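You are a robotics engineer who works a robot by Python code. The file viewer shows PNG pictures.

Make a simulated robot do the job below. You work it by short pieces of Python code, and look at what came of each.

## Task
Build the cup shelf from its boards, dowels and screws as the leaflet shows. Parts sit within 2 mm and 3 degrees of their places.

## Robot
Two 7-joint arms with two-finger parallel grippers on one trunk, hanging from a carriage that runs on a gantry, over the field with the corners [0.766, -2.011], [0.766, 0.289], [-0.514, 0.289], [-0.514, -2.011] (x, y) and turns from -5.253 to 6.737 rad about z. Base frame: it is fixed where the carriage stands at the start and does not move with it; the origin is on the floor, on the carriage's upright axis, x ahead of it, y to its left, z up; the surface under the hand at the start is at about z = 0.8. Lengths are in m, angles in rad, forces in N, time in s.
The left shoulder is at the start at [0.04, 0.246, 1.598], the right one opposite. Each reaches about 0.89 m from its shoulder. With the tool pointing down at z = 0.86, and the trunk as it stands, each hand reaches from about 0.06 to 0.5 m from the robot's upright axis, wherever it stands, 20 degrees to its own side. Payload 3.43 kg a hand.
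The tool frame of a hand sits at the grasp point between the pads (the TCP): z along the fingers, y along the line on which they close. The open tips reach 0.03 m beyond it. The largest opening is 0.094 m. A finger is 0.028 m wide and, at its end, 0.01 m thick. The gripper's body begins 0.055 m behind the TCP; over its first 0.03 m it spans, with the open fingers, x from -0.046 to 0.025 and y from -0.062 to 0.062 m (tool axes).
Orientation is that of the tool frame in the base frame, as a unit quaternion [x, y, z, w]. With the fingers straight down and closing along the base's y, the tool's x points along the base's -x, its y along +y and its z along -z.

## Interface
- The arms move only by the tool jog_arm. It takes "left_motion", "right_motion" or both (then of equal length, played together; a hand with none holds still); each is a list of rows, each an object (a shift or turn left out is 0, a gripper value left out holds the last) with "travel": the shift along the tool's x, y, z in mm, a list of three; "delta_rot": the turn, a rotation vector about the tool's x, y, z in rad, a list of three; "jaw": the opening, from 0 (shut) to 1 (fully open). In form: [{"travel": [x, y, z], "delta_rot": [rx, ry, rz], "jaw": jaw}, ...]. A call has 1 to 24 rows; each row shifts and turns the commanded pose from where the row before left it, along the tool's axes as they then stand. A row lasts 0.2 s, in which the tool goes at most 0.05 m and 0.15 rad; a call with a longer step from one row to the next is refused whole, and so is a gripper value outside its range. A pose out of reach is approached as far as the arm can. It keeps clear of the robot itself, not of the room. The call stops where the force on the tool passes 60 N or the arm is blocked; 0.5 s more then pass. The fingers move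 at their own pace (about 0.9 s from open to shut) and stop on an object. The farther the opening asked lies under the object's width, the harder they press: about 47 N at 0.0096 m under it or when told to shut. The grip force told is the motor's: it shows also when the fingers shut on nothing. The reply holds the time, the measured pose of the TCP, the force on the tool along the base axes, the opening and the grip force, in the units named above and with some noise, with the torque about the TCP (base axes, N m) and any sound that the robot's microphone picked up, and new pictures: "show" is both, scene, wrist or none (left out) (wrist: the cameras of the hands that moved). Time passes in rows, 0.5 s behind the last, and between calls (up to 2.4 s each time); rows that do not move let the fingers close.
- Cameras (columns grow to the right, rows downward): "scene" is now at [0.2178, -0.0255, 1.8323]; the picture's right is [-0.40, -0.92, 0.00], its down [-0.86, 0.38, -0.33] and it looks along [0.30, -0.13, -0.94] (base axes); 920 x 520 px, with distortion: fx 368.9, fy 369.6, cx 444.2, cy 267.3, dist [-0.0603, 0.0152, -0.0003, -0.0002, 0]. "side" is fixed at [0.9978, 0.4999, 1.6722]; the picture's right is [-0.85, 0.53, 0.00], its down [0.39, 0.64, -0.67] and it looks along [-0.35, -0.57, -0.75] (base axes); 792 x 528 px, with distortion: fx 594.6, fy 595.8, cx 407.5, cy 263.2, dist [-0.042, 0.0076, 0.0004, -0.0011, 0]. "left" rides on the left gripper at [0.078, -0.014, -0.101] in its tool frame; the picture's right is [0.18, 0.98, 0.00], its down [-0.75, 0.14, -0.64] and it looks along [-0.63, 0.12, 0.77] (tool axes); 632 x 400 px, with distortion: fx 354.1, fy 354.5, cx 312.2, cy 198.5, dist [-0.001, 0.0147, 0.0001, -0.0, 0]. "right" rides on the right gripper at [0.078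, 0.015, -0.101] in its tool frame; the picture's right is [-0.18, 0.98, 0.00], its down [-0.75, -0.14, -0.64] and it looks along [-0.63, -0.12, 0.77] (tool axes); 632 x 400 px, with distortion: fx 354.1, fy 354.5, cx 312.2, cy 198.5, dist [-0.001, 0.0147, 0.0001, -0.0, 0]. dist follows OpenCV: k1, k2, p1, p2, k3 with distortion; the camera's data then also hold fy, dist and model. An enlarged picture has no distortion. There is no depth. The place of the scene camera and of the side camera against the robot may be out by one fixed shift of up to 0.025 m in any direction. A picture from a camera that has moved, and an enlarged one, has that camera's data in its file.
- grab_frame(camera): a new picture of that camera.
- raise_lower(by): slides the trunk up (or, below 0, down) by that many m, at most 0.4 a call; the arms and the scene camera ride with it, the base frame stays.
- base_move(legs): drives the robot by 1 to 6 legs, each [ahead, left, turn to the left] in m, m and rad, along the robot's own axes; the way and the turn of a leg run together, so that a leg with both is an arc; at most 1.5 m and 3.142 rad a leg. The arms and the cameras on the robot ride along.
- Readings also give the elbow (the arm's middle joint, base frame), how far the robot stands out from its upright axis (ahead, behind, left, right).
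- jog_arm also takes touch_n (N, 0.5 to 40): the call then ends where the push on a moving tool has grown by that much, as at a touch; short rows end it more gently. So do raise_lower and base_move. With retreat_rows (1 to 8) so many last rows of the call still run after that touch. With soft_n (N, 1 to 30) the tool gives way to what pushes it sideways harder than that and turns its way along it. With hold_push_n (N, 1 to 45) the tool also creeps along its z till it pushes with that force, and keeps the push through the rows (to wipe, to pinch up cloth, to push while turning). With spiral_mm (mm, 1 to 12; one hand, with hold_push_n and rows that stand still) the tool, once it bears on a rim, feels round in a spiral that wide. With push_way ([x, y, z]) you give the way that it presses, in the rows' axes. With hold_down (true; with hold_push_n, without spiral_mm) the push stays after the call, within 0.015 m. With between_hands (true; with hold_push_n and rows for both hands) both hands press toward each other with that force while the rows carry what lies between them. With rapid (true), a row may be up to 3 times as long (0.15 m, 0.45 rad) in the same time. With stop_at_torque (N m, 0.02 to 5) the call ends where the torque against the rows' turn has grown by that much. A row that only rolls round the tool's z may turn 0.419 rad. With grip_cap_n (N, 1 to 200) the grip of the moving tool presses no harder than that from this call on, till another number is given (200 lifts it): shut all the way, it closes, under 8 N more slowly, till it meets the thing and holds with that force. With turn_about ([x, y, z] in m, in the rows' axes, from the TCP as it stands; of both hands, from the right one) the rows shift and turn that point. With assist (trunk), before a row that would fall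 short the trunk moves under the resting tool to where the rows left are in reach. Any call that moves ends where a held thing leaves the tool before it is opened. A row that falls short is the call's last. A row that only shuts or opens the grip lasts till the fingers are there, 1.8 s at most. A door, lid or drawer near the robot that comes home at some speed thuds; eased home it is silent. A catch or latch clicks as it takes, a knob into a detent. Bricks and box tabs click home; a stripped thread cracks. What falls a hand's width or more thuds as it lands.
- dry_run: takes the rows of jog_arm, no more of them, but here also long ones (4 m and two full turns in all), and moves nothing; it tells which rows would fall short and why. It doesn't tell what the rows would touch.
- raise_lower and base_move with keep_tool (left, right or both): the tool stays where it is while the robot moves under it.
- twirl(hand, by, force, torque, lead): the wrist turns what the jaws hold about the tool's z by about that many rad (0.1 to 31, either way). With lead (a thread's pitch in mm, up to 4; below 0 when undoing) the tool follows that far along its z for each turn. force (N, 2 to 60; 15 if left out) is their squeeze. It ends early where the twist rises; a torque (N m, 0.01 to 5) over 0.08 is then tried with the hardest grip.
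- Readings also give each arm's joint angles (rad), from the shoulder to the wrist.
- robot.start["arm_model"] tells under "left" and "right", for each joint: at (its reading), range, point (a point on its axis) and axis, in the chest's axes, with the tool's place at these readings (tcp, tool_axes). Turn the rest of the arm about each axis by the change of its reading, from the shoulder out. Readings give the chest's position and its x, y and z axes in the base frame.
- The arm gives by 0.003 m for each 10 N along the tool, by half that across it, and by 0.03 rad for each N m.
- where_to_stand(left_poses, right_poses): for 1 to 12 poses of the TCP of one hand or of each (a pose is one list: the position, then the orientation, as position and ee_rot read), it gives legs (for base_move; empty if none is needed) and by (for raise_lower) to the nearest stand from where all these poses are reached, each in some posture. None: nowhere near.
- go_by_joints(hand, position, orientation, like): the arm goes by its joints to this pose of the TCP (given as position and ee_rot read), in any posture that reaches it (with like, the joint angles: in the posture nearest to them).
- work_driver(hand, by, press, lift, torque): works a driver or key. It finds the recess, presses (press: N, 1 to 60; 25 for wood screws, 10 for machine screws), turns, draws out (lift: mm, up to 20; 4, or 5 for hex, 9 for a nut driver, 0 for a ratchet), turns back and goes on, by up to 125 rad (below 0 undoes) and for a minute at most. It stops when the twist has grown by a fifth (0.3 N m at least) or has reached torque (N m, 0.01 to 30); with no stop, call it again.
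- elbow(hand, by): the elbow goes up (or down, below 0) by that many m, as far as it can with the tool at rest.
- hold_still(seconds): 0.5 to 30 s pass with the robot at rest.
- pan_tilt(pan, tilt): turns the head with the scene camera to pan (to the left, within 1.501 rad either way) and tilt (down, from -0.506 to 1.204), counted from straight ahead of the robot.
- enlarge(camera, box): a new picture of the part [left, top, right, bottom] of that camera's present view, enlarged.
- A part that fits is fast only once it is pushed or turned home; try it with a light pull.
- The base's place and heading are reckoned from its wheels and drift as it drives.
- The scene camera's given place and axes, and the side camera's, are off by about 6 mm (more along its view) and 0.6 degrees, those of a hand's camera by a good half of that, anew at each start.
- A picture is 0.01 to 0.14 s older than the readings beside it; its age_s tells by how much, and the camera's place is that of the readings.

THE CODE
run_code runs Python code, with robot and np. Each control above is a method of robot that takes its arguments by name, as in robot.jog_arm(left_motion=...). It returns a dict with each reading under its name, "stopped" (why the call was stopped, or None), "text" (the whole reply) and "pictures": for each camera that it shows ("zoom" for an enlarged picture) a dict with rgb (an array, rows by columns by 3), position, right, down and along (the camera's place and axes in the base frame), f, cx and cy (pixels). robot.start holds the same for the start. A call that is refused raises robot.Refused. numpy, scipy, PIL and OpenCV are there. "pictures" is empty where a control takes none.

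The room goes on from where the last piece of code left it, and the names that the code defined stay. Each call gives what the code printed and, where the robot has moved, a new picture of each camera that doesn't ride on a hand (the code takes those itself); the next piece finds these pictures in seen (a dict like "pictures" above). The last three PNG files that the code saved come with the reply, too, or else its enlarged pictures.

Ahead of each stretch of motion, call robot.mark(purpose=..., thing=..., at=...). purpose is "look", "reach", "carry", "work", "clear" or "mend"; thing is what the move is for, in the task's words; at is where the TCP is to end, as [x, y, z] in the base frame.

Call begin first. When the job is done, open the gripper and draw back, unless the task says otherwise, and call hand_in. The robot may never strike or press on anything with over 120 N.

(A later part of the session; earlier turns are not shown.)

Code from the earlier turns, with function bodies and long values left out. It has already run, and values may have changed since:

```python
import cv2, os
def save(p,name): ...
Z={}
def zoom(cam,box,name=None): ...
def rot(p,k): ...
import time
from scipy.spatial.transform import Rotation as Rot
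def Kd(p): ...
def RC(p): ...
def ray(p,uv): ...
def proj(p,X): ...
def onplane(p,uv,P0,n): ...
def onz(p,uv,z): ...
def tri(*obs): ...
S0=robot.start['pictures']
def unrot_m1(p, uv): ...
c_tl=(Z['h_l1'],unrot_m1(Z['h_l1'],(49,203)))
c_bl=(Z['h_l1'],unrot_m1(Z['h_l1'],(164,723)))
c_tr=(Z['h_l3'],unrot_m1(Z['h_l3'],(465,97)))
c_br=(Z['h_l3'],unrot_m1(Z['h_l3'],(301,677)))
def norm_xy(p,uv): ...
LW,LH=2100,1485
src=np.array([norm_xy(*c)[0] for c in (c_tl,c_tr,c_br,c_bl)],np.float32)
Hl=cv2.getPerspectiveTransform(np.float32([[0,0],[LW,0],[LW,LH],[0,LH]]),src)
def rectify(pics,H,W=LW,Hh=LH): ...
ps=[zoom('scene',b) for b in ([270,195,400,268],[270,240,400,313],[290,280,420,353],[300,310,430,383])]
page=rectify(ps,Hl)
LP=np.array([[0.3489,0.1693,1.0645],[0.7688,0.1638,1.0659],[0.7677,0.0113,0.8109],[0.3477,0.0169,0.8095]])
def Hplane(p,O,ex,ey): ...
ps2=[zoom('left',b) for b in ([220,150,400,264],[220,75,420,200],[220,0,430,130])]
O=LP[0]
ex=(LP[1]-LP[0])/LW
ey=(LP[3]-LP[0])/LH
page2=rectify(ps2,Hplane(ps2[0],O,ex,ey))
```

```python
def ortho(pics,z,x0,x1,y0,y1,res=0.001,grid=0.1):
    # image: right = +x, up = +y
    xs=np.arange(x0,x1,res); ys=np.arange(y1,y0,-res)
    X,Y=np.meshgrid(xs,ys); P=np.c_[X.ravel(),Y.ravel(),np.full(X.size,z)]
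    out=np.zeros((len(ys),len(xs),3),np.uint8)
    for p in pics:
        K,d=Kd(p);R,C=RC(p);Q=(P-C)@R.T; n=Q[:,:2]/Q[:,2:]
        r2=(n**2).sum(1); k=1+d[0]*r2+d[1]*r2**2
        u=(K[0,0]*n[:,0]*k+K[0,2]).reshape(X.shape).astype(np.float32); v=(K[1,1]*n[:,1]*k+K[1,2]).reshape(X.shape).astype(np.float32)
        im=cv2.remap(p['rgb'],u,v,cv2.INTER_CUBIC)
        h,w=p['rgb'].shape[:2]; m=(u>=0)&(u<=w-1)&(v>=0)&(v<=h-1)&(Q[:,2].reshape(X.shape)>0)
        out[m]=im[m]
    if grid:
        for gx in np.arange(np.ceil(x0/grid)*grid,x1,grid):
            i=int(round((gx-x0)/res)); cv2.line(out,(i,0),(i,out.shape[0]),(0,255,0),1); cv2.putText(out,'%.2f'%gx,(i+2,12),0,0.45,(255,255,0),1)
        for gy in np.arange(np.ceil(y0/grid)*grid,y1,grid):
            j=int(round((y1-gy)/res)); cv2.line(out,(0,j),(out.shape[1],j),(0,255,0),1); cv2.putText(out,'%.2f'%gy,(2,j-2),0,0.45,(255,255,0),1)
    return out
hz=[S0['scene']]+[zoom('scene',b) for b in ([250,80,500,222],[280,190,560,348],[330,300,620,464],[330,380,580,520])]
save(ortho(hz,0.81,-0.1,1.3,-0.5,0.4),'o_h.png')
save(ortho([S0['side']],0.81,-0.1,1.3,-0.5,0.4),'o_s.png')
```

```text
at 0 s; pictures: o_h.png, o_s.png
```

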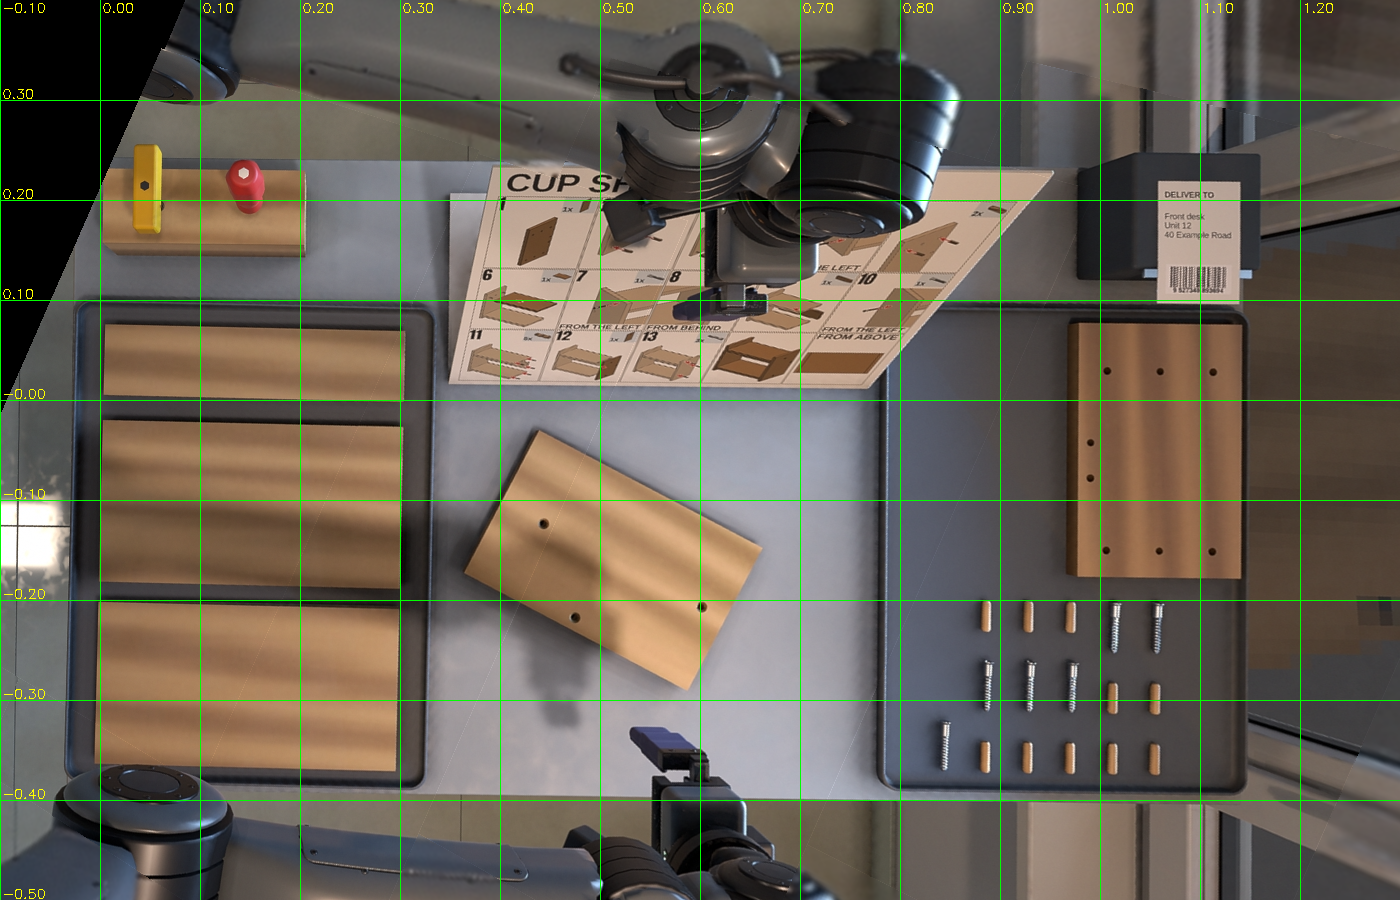

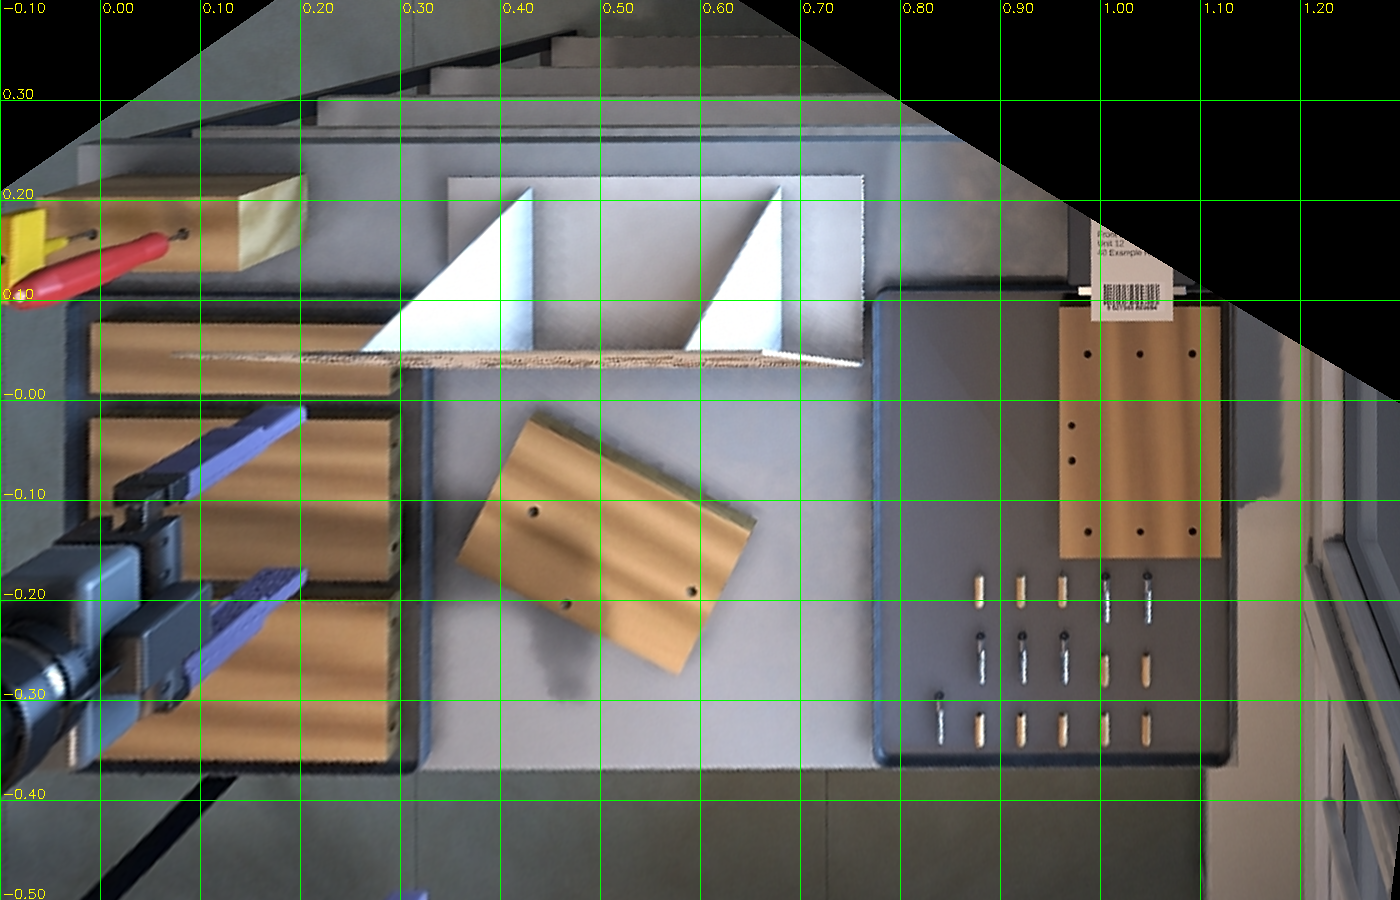

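```python
zoom('side',[158,300,248,366],'s_screw')
zoom('side',[380,40,490,140],'s_rfing')
zoom('side',[530,120,670,245],'s_lfing')
print(onz(S0['side'],[[310,160],[522,140],[60,135],[240,100],[455,110]],0.0))
print(onz(S0['scene'],[[710,270],[820,405],[920,170]],0.0),onz(S0['scene'],[[710,255],[820,405],[920,170]],0.6))
```

```text
[[ 0.261  -1.5243  0.    ]
 [-0.6407 -1.1425  0.    ]
 [ 1.1902 -2.3303  0.    ]
 [ 0.3541 -2.1469 -0.    ]
 [-0.5135 -1.5047  0.    ]]
[[ 0.2074 -1.5891  0.    ]
 [-0.5914 -1.6767  0.    ]
 [ 0.1943 -3.2363  0.    ]] [[ 0.2584 -1.1135  0.6   ]
 [-0.3264 -1.136   0.6   ]
 [ 0.202  -2.1849  0.6   ]]
at 0 s; pictures: s_screw.png, s_rfing.png, s_lfing.png
```

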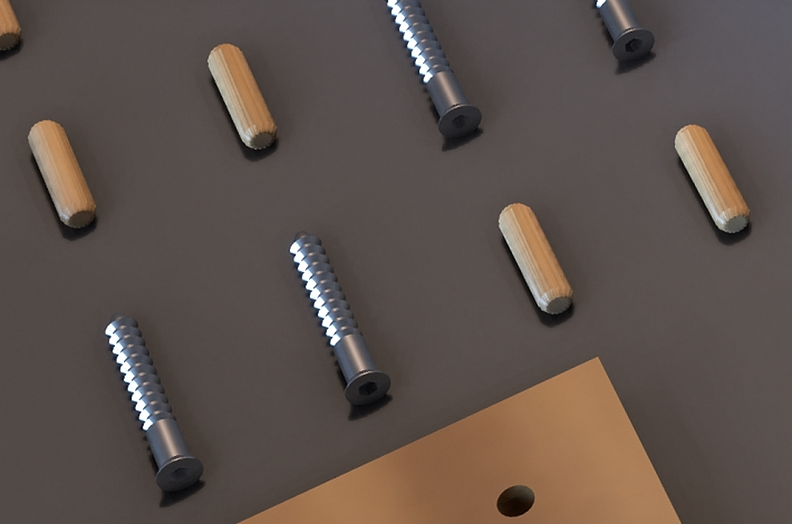

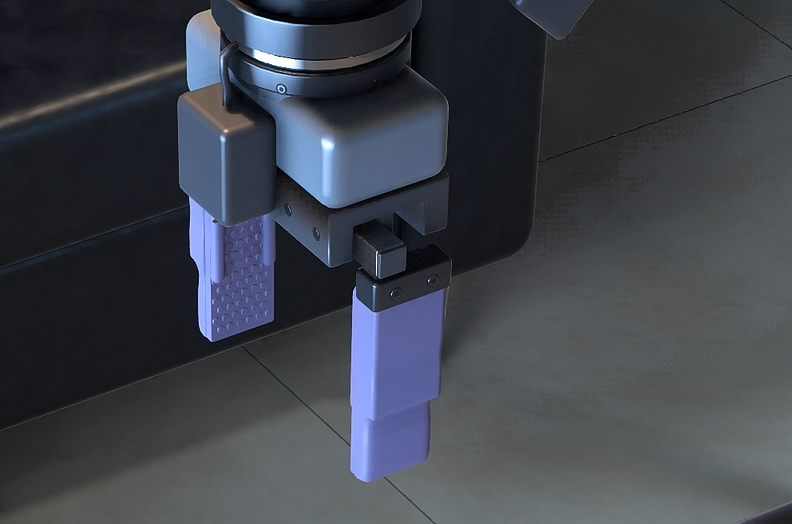

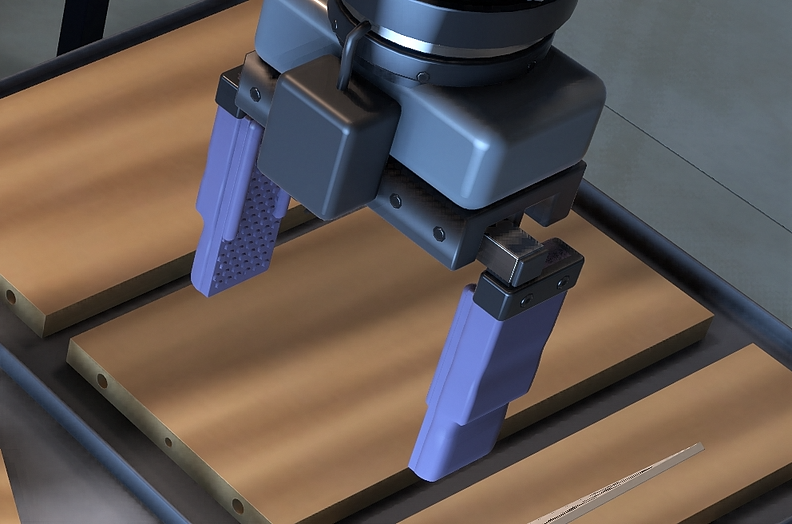

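```python
AM=robot.start['arm_model']
def rotm(ax,a):
    x,y,z=ax; c,s=np.cos(a),np.sin(a); C=1-c
    return np.array([[c+x*x*C,x*y*C-z*s,x*z*C+y*s],[y*x*C+z*s,c+y*y*C,y*z*C-x*s],[z*x*C-y*s,z*y*C+x*s,c+z*z*C]])
ARM={h:dict(at=np.array(AM[h]['at']),axis=np.array(AM[h]['axis'])/np.linalg.norm(AM[h]['axis'],axis=1)[:,None],point=np.array(AM[h]['point']),rng=np.array(AM[h]['range']),tcp=np.array(AM[h]['tcp']),R=np.array(AM[h]['tool_axes']).T) for h in ('left','right')}
def fk(h,q,full=False):
    A=ARM[h]; R=np.eye(3); t=np.zeros(3); P=[];X=[]
    for i in range(7):
        p=R@A['point'][i]+t; a=R@A['axis'][i]; P.append(p);X.append(a)
        Ri=rotm(a,q[i]-A['at'][i]); R=Ri@R; t=Ri@(t-p)+p
    pos=R@A['tcp']+t; Rt=R@A['R']
    return (pos,Rt,np.array(P),np.array(X)) if full else (pos,Rt)
def rv(R): return Rot.from_matrix(R).as_rotvec()
def ik(h,p,R,q0,iters=60,mid=0.0):
    A=ARM[h]; q=np.array(q0,float); lo,hi=A['rng'][:,0]+0.03,A['rng'][:,1]-0.03
    for it in range(iters):
        pos,Rt,P,X=fk(h,q,True)
        e=np.r_[p-pos,0.3*rv(R@Rt.T)]
        if np.abs(e).max()<2e-5 and (mid==0 or it>iters-10): break
        J=np.r_[np.cross(X,pos-P).T,0.3*X.T]
        w=np.ones(7)
        for _ in range(3):
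            Jw=J*w; Ji=Jw.T@np.linalg.inv(Jw@Jw.T+1e-4*np.eye(6)); dq=w*(Ji@e)
            if mid and it<iters-10:
                u=(q-(lo+hi)/2)/((hi-lo)/2); g=-mid*u**5
                dq=dq+w*((np.eye(7)-Ji@Jw)@g)
            bad=((q<=lo+1e-6)&(dq<0))|((q>=hi-1e-6)&(dq>0))
            if not bad.any(): break
            w[bad]=0
        m=np.abs(dq).max()
        if m>0.3: dq*=0.3/m
        q=np.clip(q+dq,lo,hi)
    pos,Rt=fk(h,q); return q,np.linalg.norm(p-pos),np.linalg.norm(rv(R@Rt.T))
def Rz(a): return rotm((0,0,1),a)
def Rx(a): return rotm((1,0,0),a)
def Ry(a): return rotm((0,1,0),a)
def axes(z,x=None,y=None):
    z=np.array(z,float); z/=np.linalg.norm(z)
    if x is not None:
        x=np.array(x,float); x=x-z*(x@z); x/=np.linalg.norm(x); y=np.cross(z,x)
    else:
        y=np.array(y,float); y=y-z*(y@z); y/=np.linalg.norm(y); x=np.cross(y,z)
    return np.c_[x,y,z]
def margin(h,q):
    r=ARM[h]['rng']; return np.minimum(q-r[:,0],r[:,1]-q)
def ikw(h,p,R,stand,q0=None,mid=0.3):
    # stand = x,y,heading,chest z
    Rb=Rz(stand[2]); c=np.array([stand[0],stand[1],stand[3]])
    q,ep,er=ik(h,Rb.T@(np.array(p)-c),Rb.T@R,ARM[h]['at'] if q0 is None else q0,mid=mid)
    P=fk(h,q,True)[2]@Rb.T+c
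    return q,ep,er,P
for h in ('left','right'):
    print(h,fk(h,np.zeros(7),True)[2],fk(h,np.zeros(7),True)[3],fk(h,np.zeros(7)))
d=np.deg2rad
def show(h,p,R,stand,q0=None,tag=''):
    q,ep,er,P=ikw(h,p,R,stand,q0)
    print(tag,h,'err %.3f %.2f'%(ep,er),'q',np.round(q,2),'marg %.2f'%margin(h,q).min(),'elb',np.round(P[3],2),'wr',np.round(P[5],2))
    return q
for st in ([0.55,-0.62,d(90),1.35],[0.55,-0.62,d(90),1.5],[0.55,-0.75,d(90),1.35]):
    print(st)
    for zz in (0.95,1.1):
      for xx in ((0,0,1),(0,-1,0),(0,1,0),(0,0,-1)):
        show('left',[0.495,-0.2,zz],axes((1,0,0),x=xx),st,tag=str(xx))
```

```text
left [[ 0.04    0.1732  0.    ]
 [ 0.04    0.2462  0.    ]
 [ 0.04    0.2461 -0.1017]
 [ 0.0712  0.2462 -0.3388]
 [ 0.0399  0.2462 -0.6219]
 [ 0.04    0.2462 -0.7   ]
 [ 0.04    0.2462 -0.755 ]] [[ 0.     -1.      0.    ]
 [ 1.      0.     -0.    ]
 [ 0.0001  0.      1.    ]
 [-0.     -1.      0.    ]
 [ 1.     -0.0001 -0.    ]
 [-0.     -1.     -0.    ]
 [ 0.0001 -0.      1.    ]] (array([ 0.04  ,  0.2462, -0.89  ]), array([[-1.    ,  0.    , -0.0001],
       [ 0.    ,  1.    ,  0.    ],
       [ 0.0001,  0.    , -1.    ]]))
right [[ 0.04   -0.1732  0.    ]
 [ 0.04   -0.2462  0.    ]
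 [ 0.04   -0.2462 -0.1017]
 [ 0.0713 -0.2462 -0.3388]
 [ 0.04   -0.2462 -0.6217]
 [ 0.04   -0.2462 -0.6999]
 [ 0.04   -0.2461 -0.7549]] [[ 0.     -1.      0.    ]
 [-1.      0.     -0.    ]
 [-0.     -0.     -1.    ]
 [-0.     -1.     -0.    ]
 [-1.      0.0001  0.0001]
 [-0.     -1.      0.0001]
 [-0.0002 -0.0001 -1.    ]] (array([ 0.04  , -0.2462, -0.8899]), array([[-1.    , -0.0001, -0.0002],
       [-0.0001,  1.    , -0.0001],
       [ 0.0002, -0.0001, -1.    ]]))
[0.55, -0.62, np.float64(1.5707963267948966), 1.35]
(0, 0, 1) left err 0.071 0.09 q [ 0.86 -0.09  1.18  0.06  1.44 -1.98 -0.56] marg 0.03 elb [ 0.31 -0.31  1.14] wr [ 0.32 -0.14  0.89]
(0, -1, 0) left err 0.071 0.09 q [ 0.86 -0.09  1.18  0.06  1.44 -1.98 -2.13] marg 0.03 elb [ 0.31 -0.31  1.14] wr [ 0.32 -0.14  0.89]
(0, 1, 0) left err 0.000 0.00 q [ 0.45  0.69 -0.98  1.47 -0.65  0.77 -1.2 ] marg 0.82 elb [ 0.11 -0.44  1.11] wr [ 0.31 -0.2   0.95]
(0, 0, -1) left err 0.000 0.00 q [ 0.4   0.65 -0.87  1.45 -0.77  0.74  0.3 ] marg 0.70 elb [ 0.12 -0.45  1.1 ] wr [ 0.31 -0.2   0.95]
(0, 0, 1) left err 0.096 0.58 q [-0.07 -0.37 -0.48  2.4   1.44 -1.98  0.97] marg 0.03 elb [ 0.44 -0.57  1.04] wr [ 0.4  -0.33  1.22]
(0, -1, 0) left err 0.096 0.58 q [-0.07 -0.37 -0.48  2.4   1.44 -1.98 -0.6 ] marg 0.03 elb [ 0.44 -0.57  1.04] wr [ 0.4  -0.33  1.22]
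(0, 1, 0) left err 0.000 0.00 q [ 0.39  0.79 -0.67  1.88 -0.71  0.57 -0.89] marg 0.63 elb [ 0.08 -0.46  1.13] wr [ 0.3 -0.2  1.1]
(0, 0, -1) left err 0.096 0.58 q [-0.07 -0.37 -0.48  2.4   1.44 -1.98 -2.17] marg 0.03 elb [ 0.44 -0.57  1.04] wr [ 0.4  -0.33  1.22]
[0.55, -0.62, np.float64(1.5707963267948966), 1.5]
(0, 0, 1) left err 0.000 0.00 q [ 0.69 -0.11  1.44  0.19  1.03 -1.73 -0.32] marg 0.15 elb [ 0.31 -0.36  1.24] wr [ 0.31 -0.2   0.95]
(0, -1, 0) left err 0.000 0.00 q [ 0.69 -0.11  1.43  0.19  1.03 -1.73 -1.89] marg 0.16 elb [ 0.31 -0.36  1.24] wr [ 0.31 -0.2   0.95]
(0, 1, 0) left err 0.000 0.00 q [ 0.59  0.38 -1.4   0.75 -0.43  1.18 -1.32] marg 0.72 elb [ 0.21 -0.39  1.23] wr [ 0.31 -0.2   0.95]
(0, 0, -1) left err 0.000 0.00 q [ 0.59  0.35 -1.34  0.69 -0.61  1.18  0.1 ] marg 0.65 elb [ 0.22 -0.39  1.23] wr [ 0.31 -0.2   0.95]
(0, 0, 1) left err 0.071 0.09 q [ 0.86 -0.09  1.18  0.06  1.44 -1.98 -0.56] marg 0.03 elb [ 0.31 -0.31  1.29] wr [ 0.32 -0.14  1.04]
(0, -1, 0) left err 0.071 0.09 q [ 0.86 -0.09  1.18  0.06  1.44 -1.98 -2.13] marg 0.03 elb [ 0.31 -0.31  1.29] wr [ 0.32 -0.14  1.04]
(0, 1, 0) left err 0.000 0.00 q [ 0.45  0.69 -0.98  1.47 -0.65  0.77 -1.2 ] marg 0.82 elb [ 0.11 -0.44  1.26] wr [ 0.31 -0.2   1.1 ]
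(0, 0, -1) left err 0.000 0.00 q [ 0.4   0.65 -0.87  1.45 -0.77  0.74  0.3 ] marg 0.70 elb [ 0.12 -0.45  1.25] wr [ 0.31 -0.2   1.1 ]
[0.55, -0.75, np.float64(1.5707963267948966), 1.35]
(0, 0, 1) left err 0.000 0.00 q [ 1.02 -0.06  1.46  0.09  1.31 -1.69 -0.29] marg 0.05 elb [ 0.29 -0.42  1.17] wr [ 0.3  -0.2   0.95]
(0, -1, 0) left err 0.000 0.00 q [ 1.02 -0.05  1.46  0.08  1.31 -1.69 -1.86] marg 0.05 elb [ 0.29 -0.42  1.17] wr [ 0.3  -0.2   0.95]
(0, 1, 0) left err 0.000 0.00 q [ 0.84  0.44 -1.24  0.87 -0.66  1.07 -1.19] marg 0.80 elb [ 0.19 -0.47  1.14] wr [ 0.31 -0.2   0.95]
(0, 0, -1) left err 0.000 0.00 q [ 0.83  0.42 -1.2   0.84 -0.74  1.06  0.32] marg 0.73 elb [ 0.19 -0.46  1.14] wr [ 0.31 -0.2   0.95]
(0, 0, 1) left err 0.056 0.08 q [ 1.22 -0.09  1.18  0.06  1.44 -1.98 -0.21] marg 0.03 elb [ 0.3  -0.39  1.24] wr [ 0.31 -0.14  1.07]
(0, -1, 0) left err 0.056 0.08 q [ 1.22 -0.09  1.18  0.06  1.44 -1.98 -1.78] marg 0.03 elb [ 0.3  -0.39  1.24] wr [ 0.31 -0.14  1.07]
(0, 1, 0) left err 0.000 0.00 q [ 0.82  0.63 -0.95  1.37 -0.73  0.79 -0.92] marg 0.74 elb [ 0.12 -0.49  1.17] wr [ 0.31 -0.2   1.1 ]
(0, 0, -1) left err 0.068 0.74 q [ 0.32 -0.37 -0.23  1.98  1.44 -1.98 -2.24] marg 0.03 elb [ 0.43 -0.58  1.06] wr [ 0.39 -0.33  1.23]
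at 0 s; pictures: none, as the robot has not moved
```

```python
def seeds(h):
    s=1
    out=[]
    for q in ([0.2,0.1,-0.2,1.3,0,-1.4,0],[0.3,0.7,-0.8,1.4,-0.6,0.7,0],[0.0,0.3,-0.3,1.0,0,0.6,0],[0.5,1.0,-0.5,1.5,0.5,-0.9,0],[0.3,0.1,0.3,0.7,0,-1.5,0]):
        for q7 in (0,-2,2):
            q=np.array(q,float); q[6]=q7
            if h=='right': q[2]*=-1  # placeholder, fixed below
            out.append(q)
    return out
# mirror check: signs of joints between the arms
q=np.array([0.3,0.7,-0.8,1.4,-0.6,0.7,0.4])
print(fk('left',q),fk('right',q))
```

```text
(array([ 0.4516,  0.1121, -0.4404]), array([[-0.0783,  0.9703,  0.2289],
       [ 0.0468,  0.233 , -0.9714],
       [-0.9958, -0.0654, -0.0636]])) (array([ 0.4515, -0.1122, -0.4404]), array([[-0.0782, -0.9703,  0.2291],
       [-0.0469,  0.2331,  0.9713],
       [-0.9958,  0.0652, -0.0637]]))
at 0 s; pictures: none, as the robot has not moved
```

```python
def rv(R):
    c=(np.trace(R)-1)/2
    if c>-0.99:
        a=np.arccos(min(1,c)); v=np.array([R[2,1]-R[1,2],R[0,2]-R[2,0],R[1,0]-R[0,1]])/2
        return v if a<1e-6 else v*a/np.sin(a)
    return Rot.from_matrix(R).as_rotvec()
SEEDS=[np.array(q,float) for q in ([0.2,0.1,-0.2,1.3,0,-1.4,0],[0.3,0.7,-0.8,1.4,-0.6,0.7,0],[0.0,0.3,-0.3,1.0,0,0.6,0],[0.5,1.0,-0.5,1.5,0.5,-0.9,0])]
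def best_ik(h,p,R,stand,q7=None):
    Rb=Rz(stand[2]); c=np.array([stand[0],stand[1],stand[3]]); pl=Rb.T@(np.array(p)-c); Rl=Rb.T@R
    best=None
    for s in SEEDS:
        s=s.copy()
        # choose q7 seed that best matches
        cands=np.linspace(-2.8,2.8,9) if q7 is None else [q7]
        errs=[]
        for a in cands:
            s[6]=a; errs.append(np.linalg.norm(rv(Rl@fk(h,s)[1].T)))
        s[6]=cands[int(np.argmin(errs))]
        q,ep,er=ik(h,pl,Rl,s,iters=35,mid=0.3)
        sc=margin(h,q).min() if (ep<1e-3 and er<0.01) else -ep*10-er
        if best is None or sc>best[0]: best=(sc,q)
        if sc>0.35: break
    return best
def tiltR(az,th,camup=False):
    # tool z tilted th from straight down toward azimuth az; camera on the upper side if camup else on the lower/back side
    u=np.array([np.cos(az),np.sin(az),0]); z=-np.cos(th)*np.array([0,0,1.])+np.sin(th)*u
    xu=np.cos(th)*u+np.sin(th)*np.array([0,0,1.])
    return axes(z,x=xu if camup else -xu)
def hz_R(az,x): return axes((np.cos(az),np.sin(az),0),x=x)
poses=[('left',[0.51,-0.15,0.846],tiltR(d(90),0)),('left',[0.53,-0.34,0.846],tiltR(d(90),0)),
 ('right',[0.60,-0.43,0.808],hz_R(d(115),(1,0,0))),('right',[0.60,-0.43,1.0],hz_R(d(115),(0,0,-1))),('right',[0.60,-0.43,0.808],hz_R(d(115),(-1,0,0))),
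 ('right',[0.885,-0.32,0.83],tiltR(d(-90),d(60),True)),('right',[1.05,-0.32,0.83],tiltR(d(-90),d(60),True)),('right',[0.885,-0.18,0.83],tiltR(d(-90),d(60),True)),
 ('right',[0.477,-0.35,0.86],tiltR(d(100),d(30))),('right',[0.583,-0.35,0.86],tiltR(d(100),d(30))),
 ('left',[0.475,-0.335,0.96],hz_R(0,(0,0,-1))),('left',[0.15,-0.41,0.82],hz_R(d(90),(1,0,0))),
 ('left',[0.04,-0.285,0.845],axes((np.sin(d(15)),0,-np.cos(d(15))),x=(0,-1,0))),('right',[0.26,-0.285,0.845],axes((-np.sin(d(15)),0,-np.cos(d(15))),x=(0,-1,0)))]
t0=time.time()
for st in ([0.5,-0.62,d(90),1.42],[0.55,-0.55,d(90),1.42],[0.6,-0.6,d(90),1.35],[0.55,-0.62,d(70),1.42],[0.45,-0.6,d(60),1.42]):
    print(np.round(st,2),np.round([best_ik(h,p,R,st)[0] for h,p,R in poses],2))
print(time.time()-t0)
```

```text
[ 0.5  -0.62  1.57  1.42] [ 0.36  0.45  0.61  0.53  0.51  0.04 -0.2  -0.56  0.45  0.59  0.84  0.5   0.54  0.05]
[ 0.55 -0.55  1.57  1.42] [ 0.36  0.5   0.53  0.44  0.48  0.06  0.07 -0.02  0.36  0.43  0.77  0.42  0.68 -0.25]
[ 0.6  -0.6   1.57  1.35] [ 0.3   0.3   0.62  0.4   0.49  0.06 -0.18 -0.11  0.43  0.48  0.62  0.31  0.47 -0.65]
[ 0.55 -0.62  1.22  1.42] [ 0.41  0.52  0.52  0.56  0.48 -0.13 -0.53 -1.08  0.41  0.64  0.56  0.4   0.93 -1.24]
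[ 0.45 -0.6   1.05  1.42] [ 0.41  0.49  0.65  0.38  0.53 -0.5  -1.08 -1.48  0.55  0.64  0.52  0.19  0.77 -0.51]
2.578346014022827
at 0 s; pictures: none, as the robot has not moved
```

```python
def pk(x,y,az,th,up=True):
    R=tiltR(d(az),d(th),up); return ('right',np.array([x,y,0.81])-0.03*R[:,2],R)
ps_=[pk(0.885,-0.36,90,60),pk(1.05,-0.36,90,60),pk(0.885,-0.22,90,60),pk(0.885,-0.34,-90,60),pk(1.05,-0.34,-90,60),pk(0.885,-0.2,-90,60),pk(0.885,-0.27,-90,45),pk(1.05,-0.21,-90,45),pk(0.845,-0.33,-90,45)]
for st in ([0.5,-0.62,d(90),1.42],[0.5,-0.55,d(90),1.42],[0.55,-0.5,d(90),1.45],[0.6,-0.5,d(90),1.42],[0.6,-0.45,d(90),1.45],[0.55,-0.55,d(100),1.42],[0.55,-0.5,d(110),1.42],[0.55,-0.62,d(70),1.35],[0.55,-0.55,d(60),1.35]):
    r=[best_ik(h,p,R,st) for h,p,R in ps_]
    print(np.round(st,2),np.round([a[0] for a in r],2)); print('    ',np.round(r[0][1],2),np.round(r[3][1],2))
```

```text
[ 0.5  -0.62  1.57  1.42] [ 0.58  0.37  0.76  0.06 -0.28 -0.63 -0.02 -0.57  0.09]
     [-0.57  0.88 -0.81  1.59  0.84  0.02 -2.27] [ 0.62  0.28  0.27  0.13 -0.93 -1.94  0.64]
[ 0.5  -0.55  1.57  1.42] [ 0.46  0.49  0.71 -0.03  0.06 -0.18  0.09 -0.1   0.14]
     [-0.69  0.87 -0.84  1.57  0.97  0.11 -2.26] [ 0.93  0.29 -2.54  0.59 -1.44  0.9   1.75]
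[ 0.55 -0.5   1.57  1.45] [ 0.39  0.45  0.58  0.08 -0.01  0.11  0.14  0.26  0.18]
     [-0.65  0.72 -0.98  1.42  1.08  0.17 -2.29] [ 0.85  0.33 -2.3   0.74 -1.39  0.66  1.93]
[ 0.6  -0.5   1.57  1.42] [0.32 0.36 0.48 0.1  0.04 0.05 0.15 0.05 0.17]
     [-0.65  0.72 -1.06  1.58  1.15  0.09 -2.43] [ 0.95  0.39 -2.21  1.04 -1.37  0.57  2.15]
[ 0.6  -0.45  1.57  1.45] [0.31 0.36 0.44 0.12 0.07 0.08 0.17 0.12 0.2 ]
     [-0.71  0.6  -1.01  1.38  1.15  0.23 -2.36] [ 0.81  0.43 -2.11  1.03 -1.34  0.44  2.15]
[ 0.55 -0.55  1.75  1.42] [ 0.32  0.33  0.5   0.11 -0.13  0.04  0.16  0.09  0.19]
     [-0.77  0.72 -0.87  1.55  1.14  0.09 -2.29] [ 0.91  0.57 -2.2   0.95 -1.36  0.64  2.01]
[ 0.55 -0.5   1.92  1.42] [0.2  0.17 0.35 0.21 0.19 0.09 0.25 0.2  0.29]
     [-0.95  0.5  -0.76  1.39  1.26  0.24 -2.18] [ 0.65  0.9  -1.87  1.27 -1.26  0.41  2.15]
[ 0.55 -0.62  1.22  1.35] [ 0.54  0.82  0.68 -0.17 -0.13 -0.74  0.08 -0.63 -0.05]
     [-0.13  0.99 -1.15  1.89  0.66 -0.22 -2.46] [ 0.84 -0.08 -0.11  0.06 -0.45 -1.98  0.28]
[ 0.55 -0.55  1.05  1.35] [ 0.49  0.74  0.61 -0.3   0.05 -0.56  0.04 -0.46  0.03]
     [-0.1   1.03 -1.22  1.91  0.58 -0.13 -2.52] [ 0.8  -0.16 -0.17  0.06 -0.65 -1.98  0.45]
at 0 s; pictures: none, as the robot has not moved
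```

```python
ST={}; LOG=[]
def upd(r):
    for k,v in r.items():
        if k not in ('pictures','text','arm_model'): ST[k]=v
    LOG.append({k:v for k,v in r.items() if k not in ('pictures','arm_model')})
    return r
upd(robot.start)
def pose(h): return np.array(ST[h+'_position'],float),Rot.from_quat(ST[h+'_ee_rot']).as_matrix()
def stand(): 
    c=ST['chest position']; a=np.array(ST['chest axes']); return [c[0],c[1],ST['robot x, y, heading'][2],c[2]]
def leg_to(x,y,th):
    x0,y0,t0=ST['robot x, y, heading']; D=Rz(t0)[:2,:2].T@np.array([x-x0,y-y0]); t=th-t0
    if abs(t)>1e-3:
        V=np.array([[np.sin(t),-(1-np.cos(t))],[1-np.cos(t),np.sin(t)]])/t; D=np.linalg.solve(V,D)
    else: t=0.0
    return [float(D[0]),float(D[1]),float(t)]
robot.mark(purpose='reach',thing='left side board',at=[0.38,-0.09,1.0])
leg=leg_to(0.5,-0.58,np.pi/2); print(leg)
r=upd(robot.base_move(legs=[leg])); print(r['text'])
if r['stopped'] is None and abs(ST['robot x, y, heading'][1]+0.58)<0.05:
    r=upd(robot.raise_lower(by=-0.16)); print(r['text'])
```

```text
[-0.06236061417375728, -0.8505862109594365, 1.5707963267948966]
time: 4.6
left_position: [0.3694, -0.0848, 1.1483]
left_ee_rot: [0.707, -0.707, 0.0, 0.0]
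left_wrist_force: [-0.2, 0.7, 0.4]
left_wrist_torque: [-0.03, -0.03, 0.03]
left_grip_width: 0.0938
left_grip_force: 0.1
left_joint angles: [0.222, -0.059, -0.271, 1.602, 0.01, -1.831, 0.267]
left_elbow: [0.274, -0.4283, 1.277]
right_position: [0.7963, -0.0831, 1.0514]
right_ee_rot: [-0.706, 0.708, 0.0, 0.0]
right_wrist_force: [0.2, -0.3, 0.5]
right_wrist_torque: [0.0, -0.01, 0.0]
right_grip_width: 0.0939
right_grip_force: 0.0
right_joint angles: [0.18, 0.024, 0.134, 1.396, -0.042, -1.578, -0.096]
right_elbow: [0.7494, -0.4401, 1.2731]
trunk travel left (down, up): [-0.751, 0.03]
robot x, y, heading: [0.4923, -0.5735, 1.568]
stands out: [0.535, 0.094, 0.307, 0.367]
chest position: [0.4899, -0.5733, 1.5983]
chest axes: [[0.0013, 1.0, -0.0001], [-1.0, 0.0013, 0.0], [0.0, 0.0001, 1.0]]
head pan, tilt: [-0.414, 1.237]
cut short: leg 1
time: 7.0
left_position: [0.3704, -0.0843, 0.9884]
left_ee_rot: [0.707, -0.707, 0.0, 0.0]
left_wrist_force: [0.9, 0.1, 0.0]
left_wrist_torque: [-0.03, 0.0, 0.0]
left_grip_width: 0.0938
left_grip_force: 0.0
left_joint angles: [0.222, -0.059, -0.271, 1.602, 0.012, -1.831, 0.265]
left_elbow: [0.2708, -0.4294, 1.1162]
right_position: [0.7951, -0.0841, 0.8915]
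right_ee_rot: [-0.706, 0.708, 0.0, 0.0]
right_wrist_force: [-0.2, 0.5, -0.3]
right_wrist_torque: [0.02, 0.01, 0.04]
right_grip_width: 0.0939
right_grip_force: 0.1
right_joint angles: [0.18, 0.024, 0.134, 1.395, -0.047, -1.576, -0.089]
right_elbow: [0.7501, -0.4411, 1.1121]
trunk travel left (down, up): [-0.591, 0.19]
robot x, y, heading: [0.4926, -0.5736, 1.568]
stands out: [0.536, 0.094, 0.307, 0.366]
chest position: [0.4912, -0.5729, 1.4385]
chest axes: [[0.0011, 1.0, 0.0002], [-1.0, 0.0011, 0.0], [0.0, -0.0002, 1.0]]
head pan, tilt: [-0.414, 1.237]
at 7 s; pictures: scene, side
```

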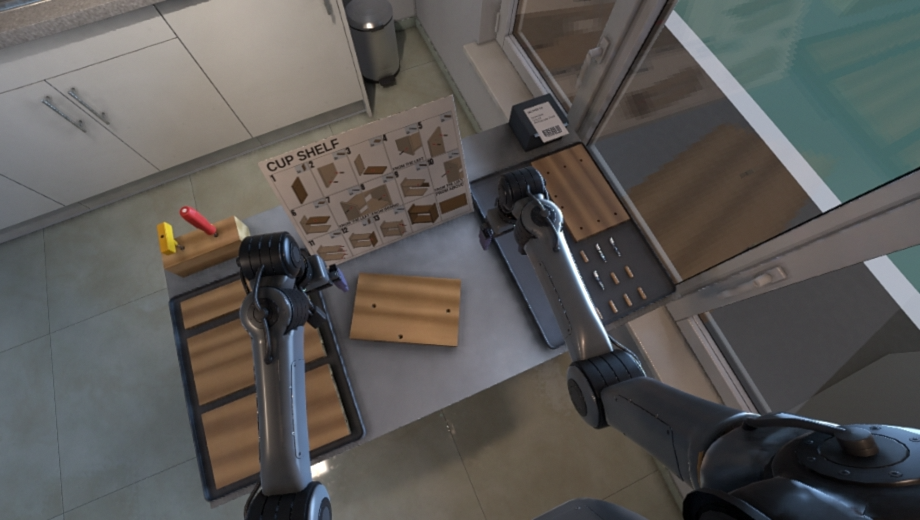

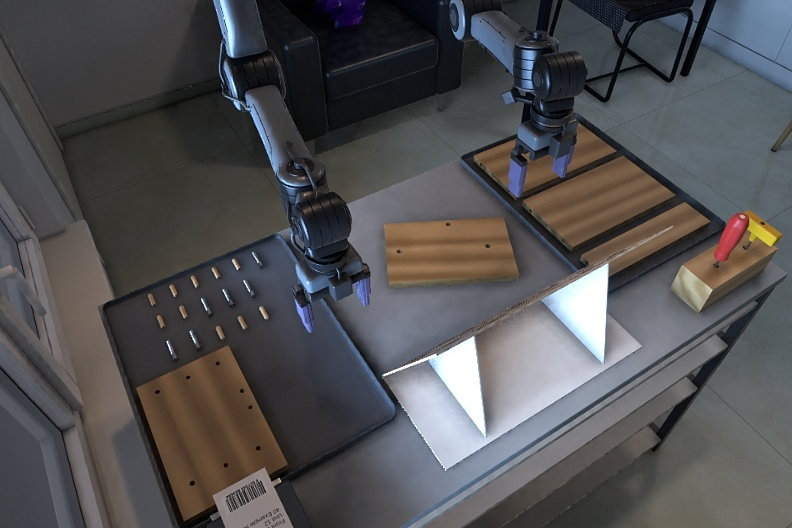

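```python
for cam in ('scene','left','right'):
    P=[robot.grab_frame(camera=cam) for _ in range(5)]
    print(cam,P[0].keys())
    print(np.array([np.r_[a['pictures'][cam]['position'],a['pictures'][cam]['along'],a['pictures'][cam]['right']] for a in P]))
print(ST['left_joint angles'],ST['left_ee_rot'])
ps=[zoom('scene',b) for b in ([250,90,490,226],[280,150,480,270],[255,125,405,210],[350,95,490,175],[280,185,420,270],[360,160,490,240])]
ps=ps[:2]+ps[2:]
c=[(258,163),(452,96),(473,210),(309,271)]
src=np.array([norm_xy(seen['scene'],a)[0] for a in c],np.float32)
Hl2=cv2.getPerspectiveTransform(np.float32([[0,0],[LW,0],[LW,LH],[0,LH]]),src)
save(rectify(ps,Hl2),'page2.png')
```

```text
scene dict_keys(['stopped', 'text', 'taken', 'pictures'])
[[ 0.5162 -0.3543  1.673   0.1323  0.3001 -0.9447  0.9149 -0.4036 -0.0001]
 [ 0.5162 -0.3543  1.673   0.1323  0.3001 -0.9447  0.9149 -0.4036 -0.0001]
 [ 0.5162 -0.3543  1.673   0.1323  0.3001 -0.9447  0.9149 -0.4036 -0.0001]
 [ 0.5162 -0.3543  1.673   0.1323  0.3001 -0.9447  0.9149 -0.4036 -0.0001]
 [ 0.5162 -0.3543  1.673   0.1323  0.3001 -0.9447  0.9149 -0.4036 -0.0001]]
left dict_keys(['stopped', 'text', 'taken', 'pictures'])
[[ 0.3839 -0.1611  1.09   -0.117   0.6306 -0.7672 -0.9833 -0.1818  0.0005]
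 [ 0.3839 -0.1611  1.09   -0.117   0.6306 -0.7672 -0.9833 -0.1818  0.0005]
 [ 0.3839 -0.1611  1.09   -0.117   0.6306 -0.7672 -0.9833 -0.1818  0.0005]
 [ 0.3839 -0.1611  1.09   -0.117   0.6306 -0.7672 -0.9833 -0.1818  0.0005]
 [ 0.3839 -0.1611  1.09   -0.117   0.6306 -0.7672 -0.9833 -0.1818  0.0005]]
right dict_keys(['stopped', 'text', 'taken', 'pictures'])
[[ 0.7821 -0.1614  0.9939  0.1196  0.6302 -0.7672 -0.9827  0.1852 -0.001 ]
 [ 0.7821 -0.1614  0.9939  0.1196  0.6302 -0.7672 -0.9827  0.1852 -0.001 ]
 [ 0.7821 -0.1614  0.9939  0.1196  0.6302 -0.7672 -0.9827  0.1852 -0.001 ]
 [ 0.7821 -0.1614  0.9939  0.1196  0.6302 -0.7672 -0.9827  0.1852 -0.001 ]
 [ 0.7821 -0.1614  0.9939  0.1196  0.6302 -0.7672 -0.9827  0.1852 -0.001 ]]
[0.222, -0.059, -0.271, 1.602, 0.012, -1.831, 0.265] [0.707, -0.707, 0.0, 0.0]
at 7 s; pictures: none, as the robot has not moved
```

View /workdir/runs/start0/page2.png

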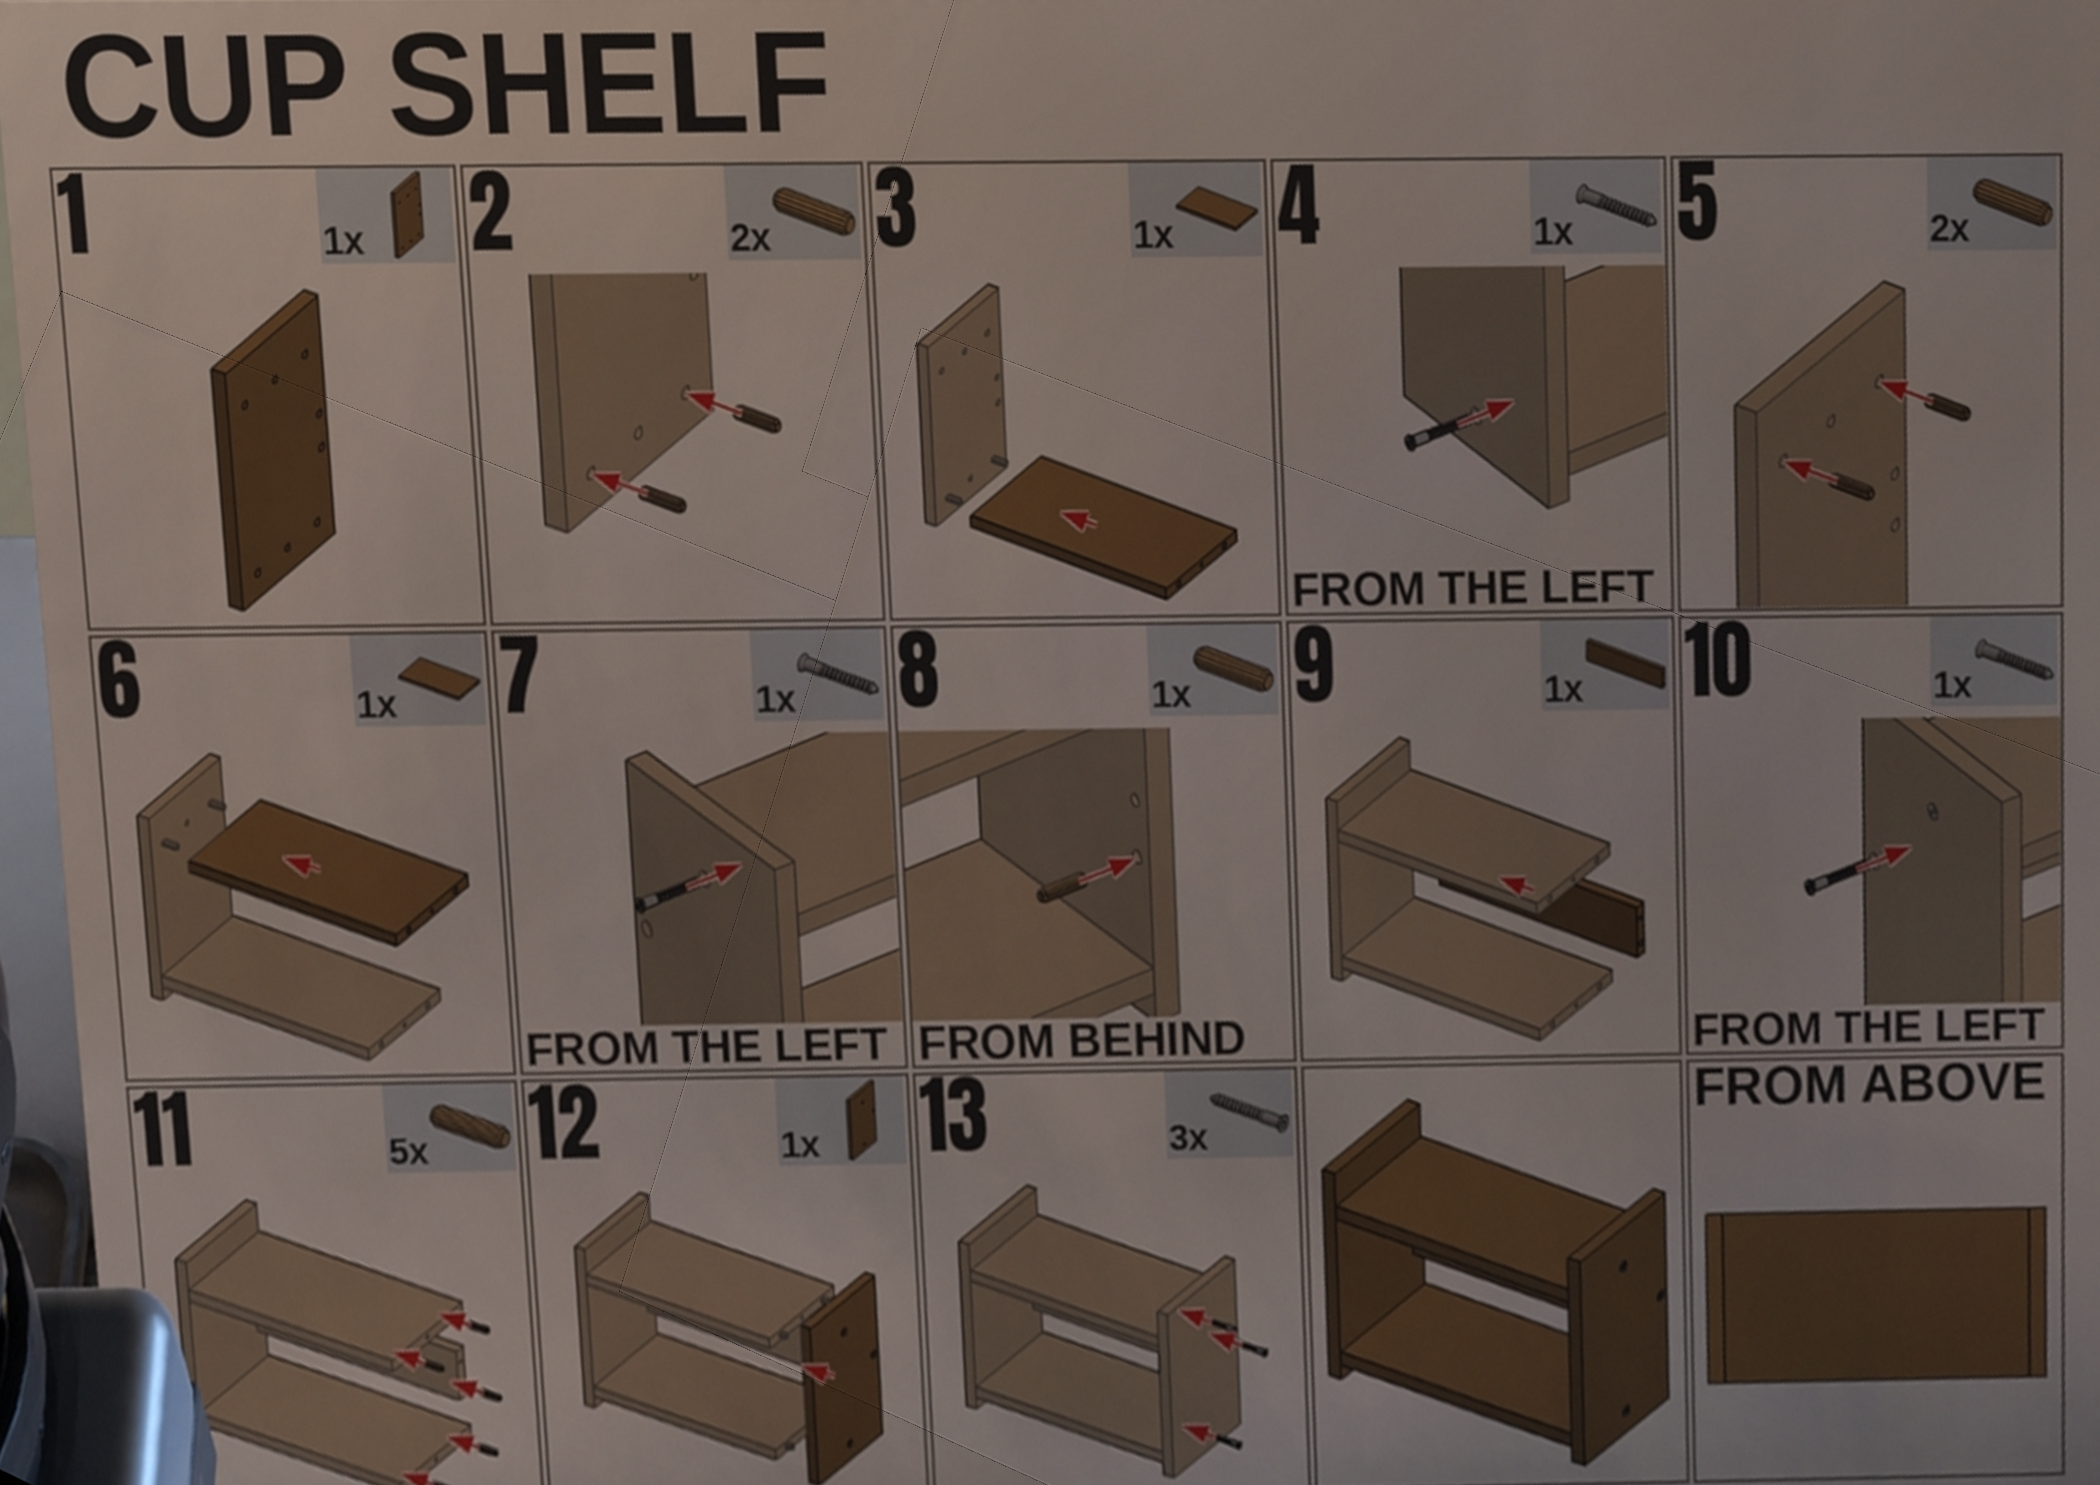

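```python
from scipy.ndimage import map_coordinates, gaussian_filter
CAMK={c:{k:S0[c][k] for k in ('f','fy','cx','cy','dist')} for c in ('scene','side')}
SIZE={'scene':(920,520),'side':(792,528),'left':(632,400),'right':(632,400)}
CAL={c:np.zeros(6) for c in SIZE}   # correction in camera axes: rotvec, shift
def fix(p,cal=None):
    c=CAL[p['cam']] if cal is None else cal
    R0,C0=p['R0'],p['C0']
    R=Rot.from_rotvec(c[:3]).as_matrix().T@R0; q=dict(p)
    q['right'],q['down'],q['along']=R; q['position']=C0+R0.T@c[3:]
    return q
def tag(p,cam):
    p=dict(p); p['cam']=cam; p['R0'],p['C0']=RC(p); p['t']=ST['time']; return fix(p)
def grab(cam): return tag(robot.grab_frame(camera=cam)['pictures'][cam],cam)
def zoom(cam,box,name=None):
    W,H=SIZE[cam]; b=[int(max(0,box[0])),int(max(0,box[1])),int(min(W,box[2])),int(min(H,box[3]))]
    p=tag(robot.enlarge(camera=cam,box=b)['pictures']['zoom'],cam)
    if name: Z[name]=p; save(p,name+'.png')
    return p
def zoom_at(cam,P,pad=8,name=None,g=None,minmag=6):
    g=g or grab(cam); uv=proj(g,np.array(P,float).reshape(-1,3)); W,H=SIZE[cam]
    uv=np.clip(uv,[0,0],[W,H]); lo=uv.min(0)-pad; hi=uv.max(0)+pad; c=(lo+hi)/2
    w=max(hi[0]-lo[0],(hi[1]-lo[1])*W/H,W/minmag); w=min(w,W); h=w*H/W
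    c=np.clip(c,[w/2,h/2],[W-w/2,H-h/2])
    return zoom(cam,[c[0]-w/2,c[1]-h/2,c[0]+w/2,c[1]+h/2],name)
def mosaic(ims,name,cols=2):
    ims=[i['rgb'] if isinstance(i,dict) else i for i in ims]
    h=max(i.shape[0] for i in ims); w=max(i.shape[1] for i in ims); rows=(len(ims)+cols-1)//cols
    out=np.zeros((rows*h,cols*w,3),np.uint8)
    for k,i in enumerate(ims): out[(k//cols)*h:(k//cols)*h+i.shape[0],(k%cols)*w:(k%cols)*w+i.shape[1]]=i
    save(out,name+'.png')
gl,gr=grab('left'),grab('right')
mosaic([gl,gr],'m1')
fl=[zoom('left',[120,70,240,146]),zoom('left',[390,115,510,191]),zoom('right',[120,115,240,191]),zoom('right',[390,70,510,146])]
mosaic(fl,'m2')
for h,g in (('left',gl),('right',gr)):
    p,R=pose(h); print(h,R.T@(g['C0']-p),g['R0']@R)
    pf,Rf=fk(h,ST[h+'_joint angles']); Rc=np.array(ST['chest axes']).T; pf=Rc@pf+ST['chest position'];Rf=Rc@Rf
    print(pf,p,Rf.T@(g['C0']-pf),g['R0']@Rf)
```

```text
left [ 0.0768 -0.0135 -0.1016] [[ 0.1818  0.9833 -0.0005]
 [-0.7545  0.1392 -0.6414]
 [-0.6306  0.117   0.7672]]
[ 0.3708 -0.0852  0.9888] [ 0.3704 -0.0843  0.9884] [ 0.0758 -0.0132 -0.1013] [[ 0.1834  0.983  -0.0004]
 [-0.7548  0.1406 -0.6408]
 [-0.6298  0.1179  0.7677]]
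right [ 0.0773  0.0128 -0.1024] [[-0.1825  0.9832  0.001 ]
 [-0.7544 -0.1393 -0.6415]
 [-0.6305 -0.1178  0.7672]]
[ 0.7956 -0.0835  0.8918] [ 0.7951 -0.0841  0.8915] [ 0.0778  0.0134 -0.1021] [[-0.184   0.9829  0.0013]
 [-0.7546 -0.1404 -0.641 ]
 [-0.6299 -0.1189  0.7676]]
at 7 s; pictures: m1.png, m2.png
```

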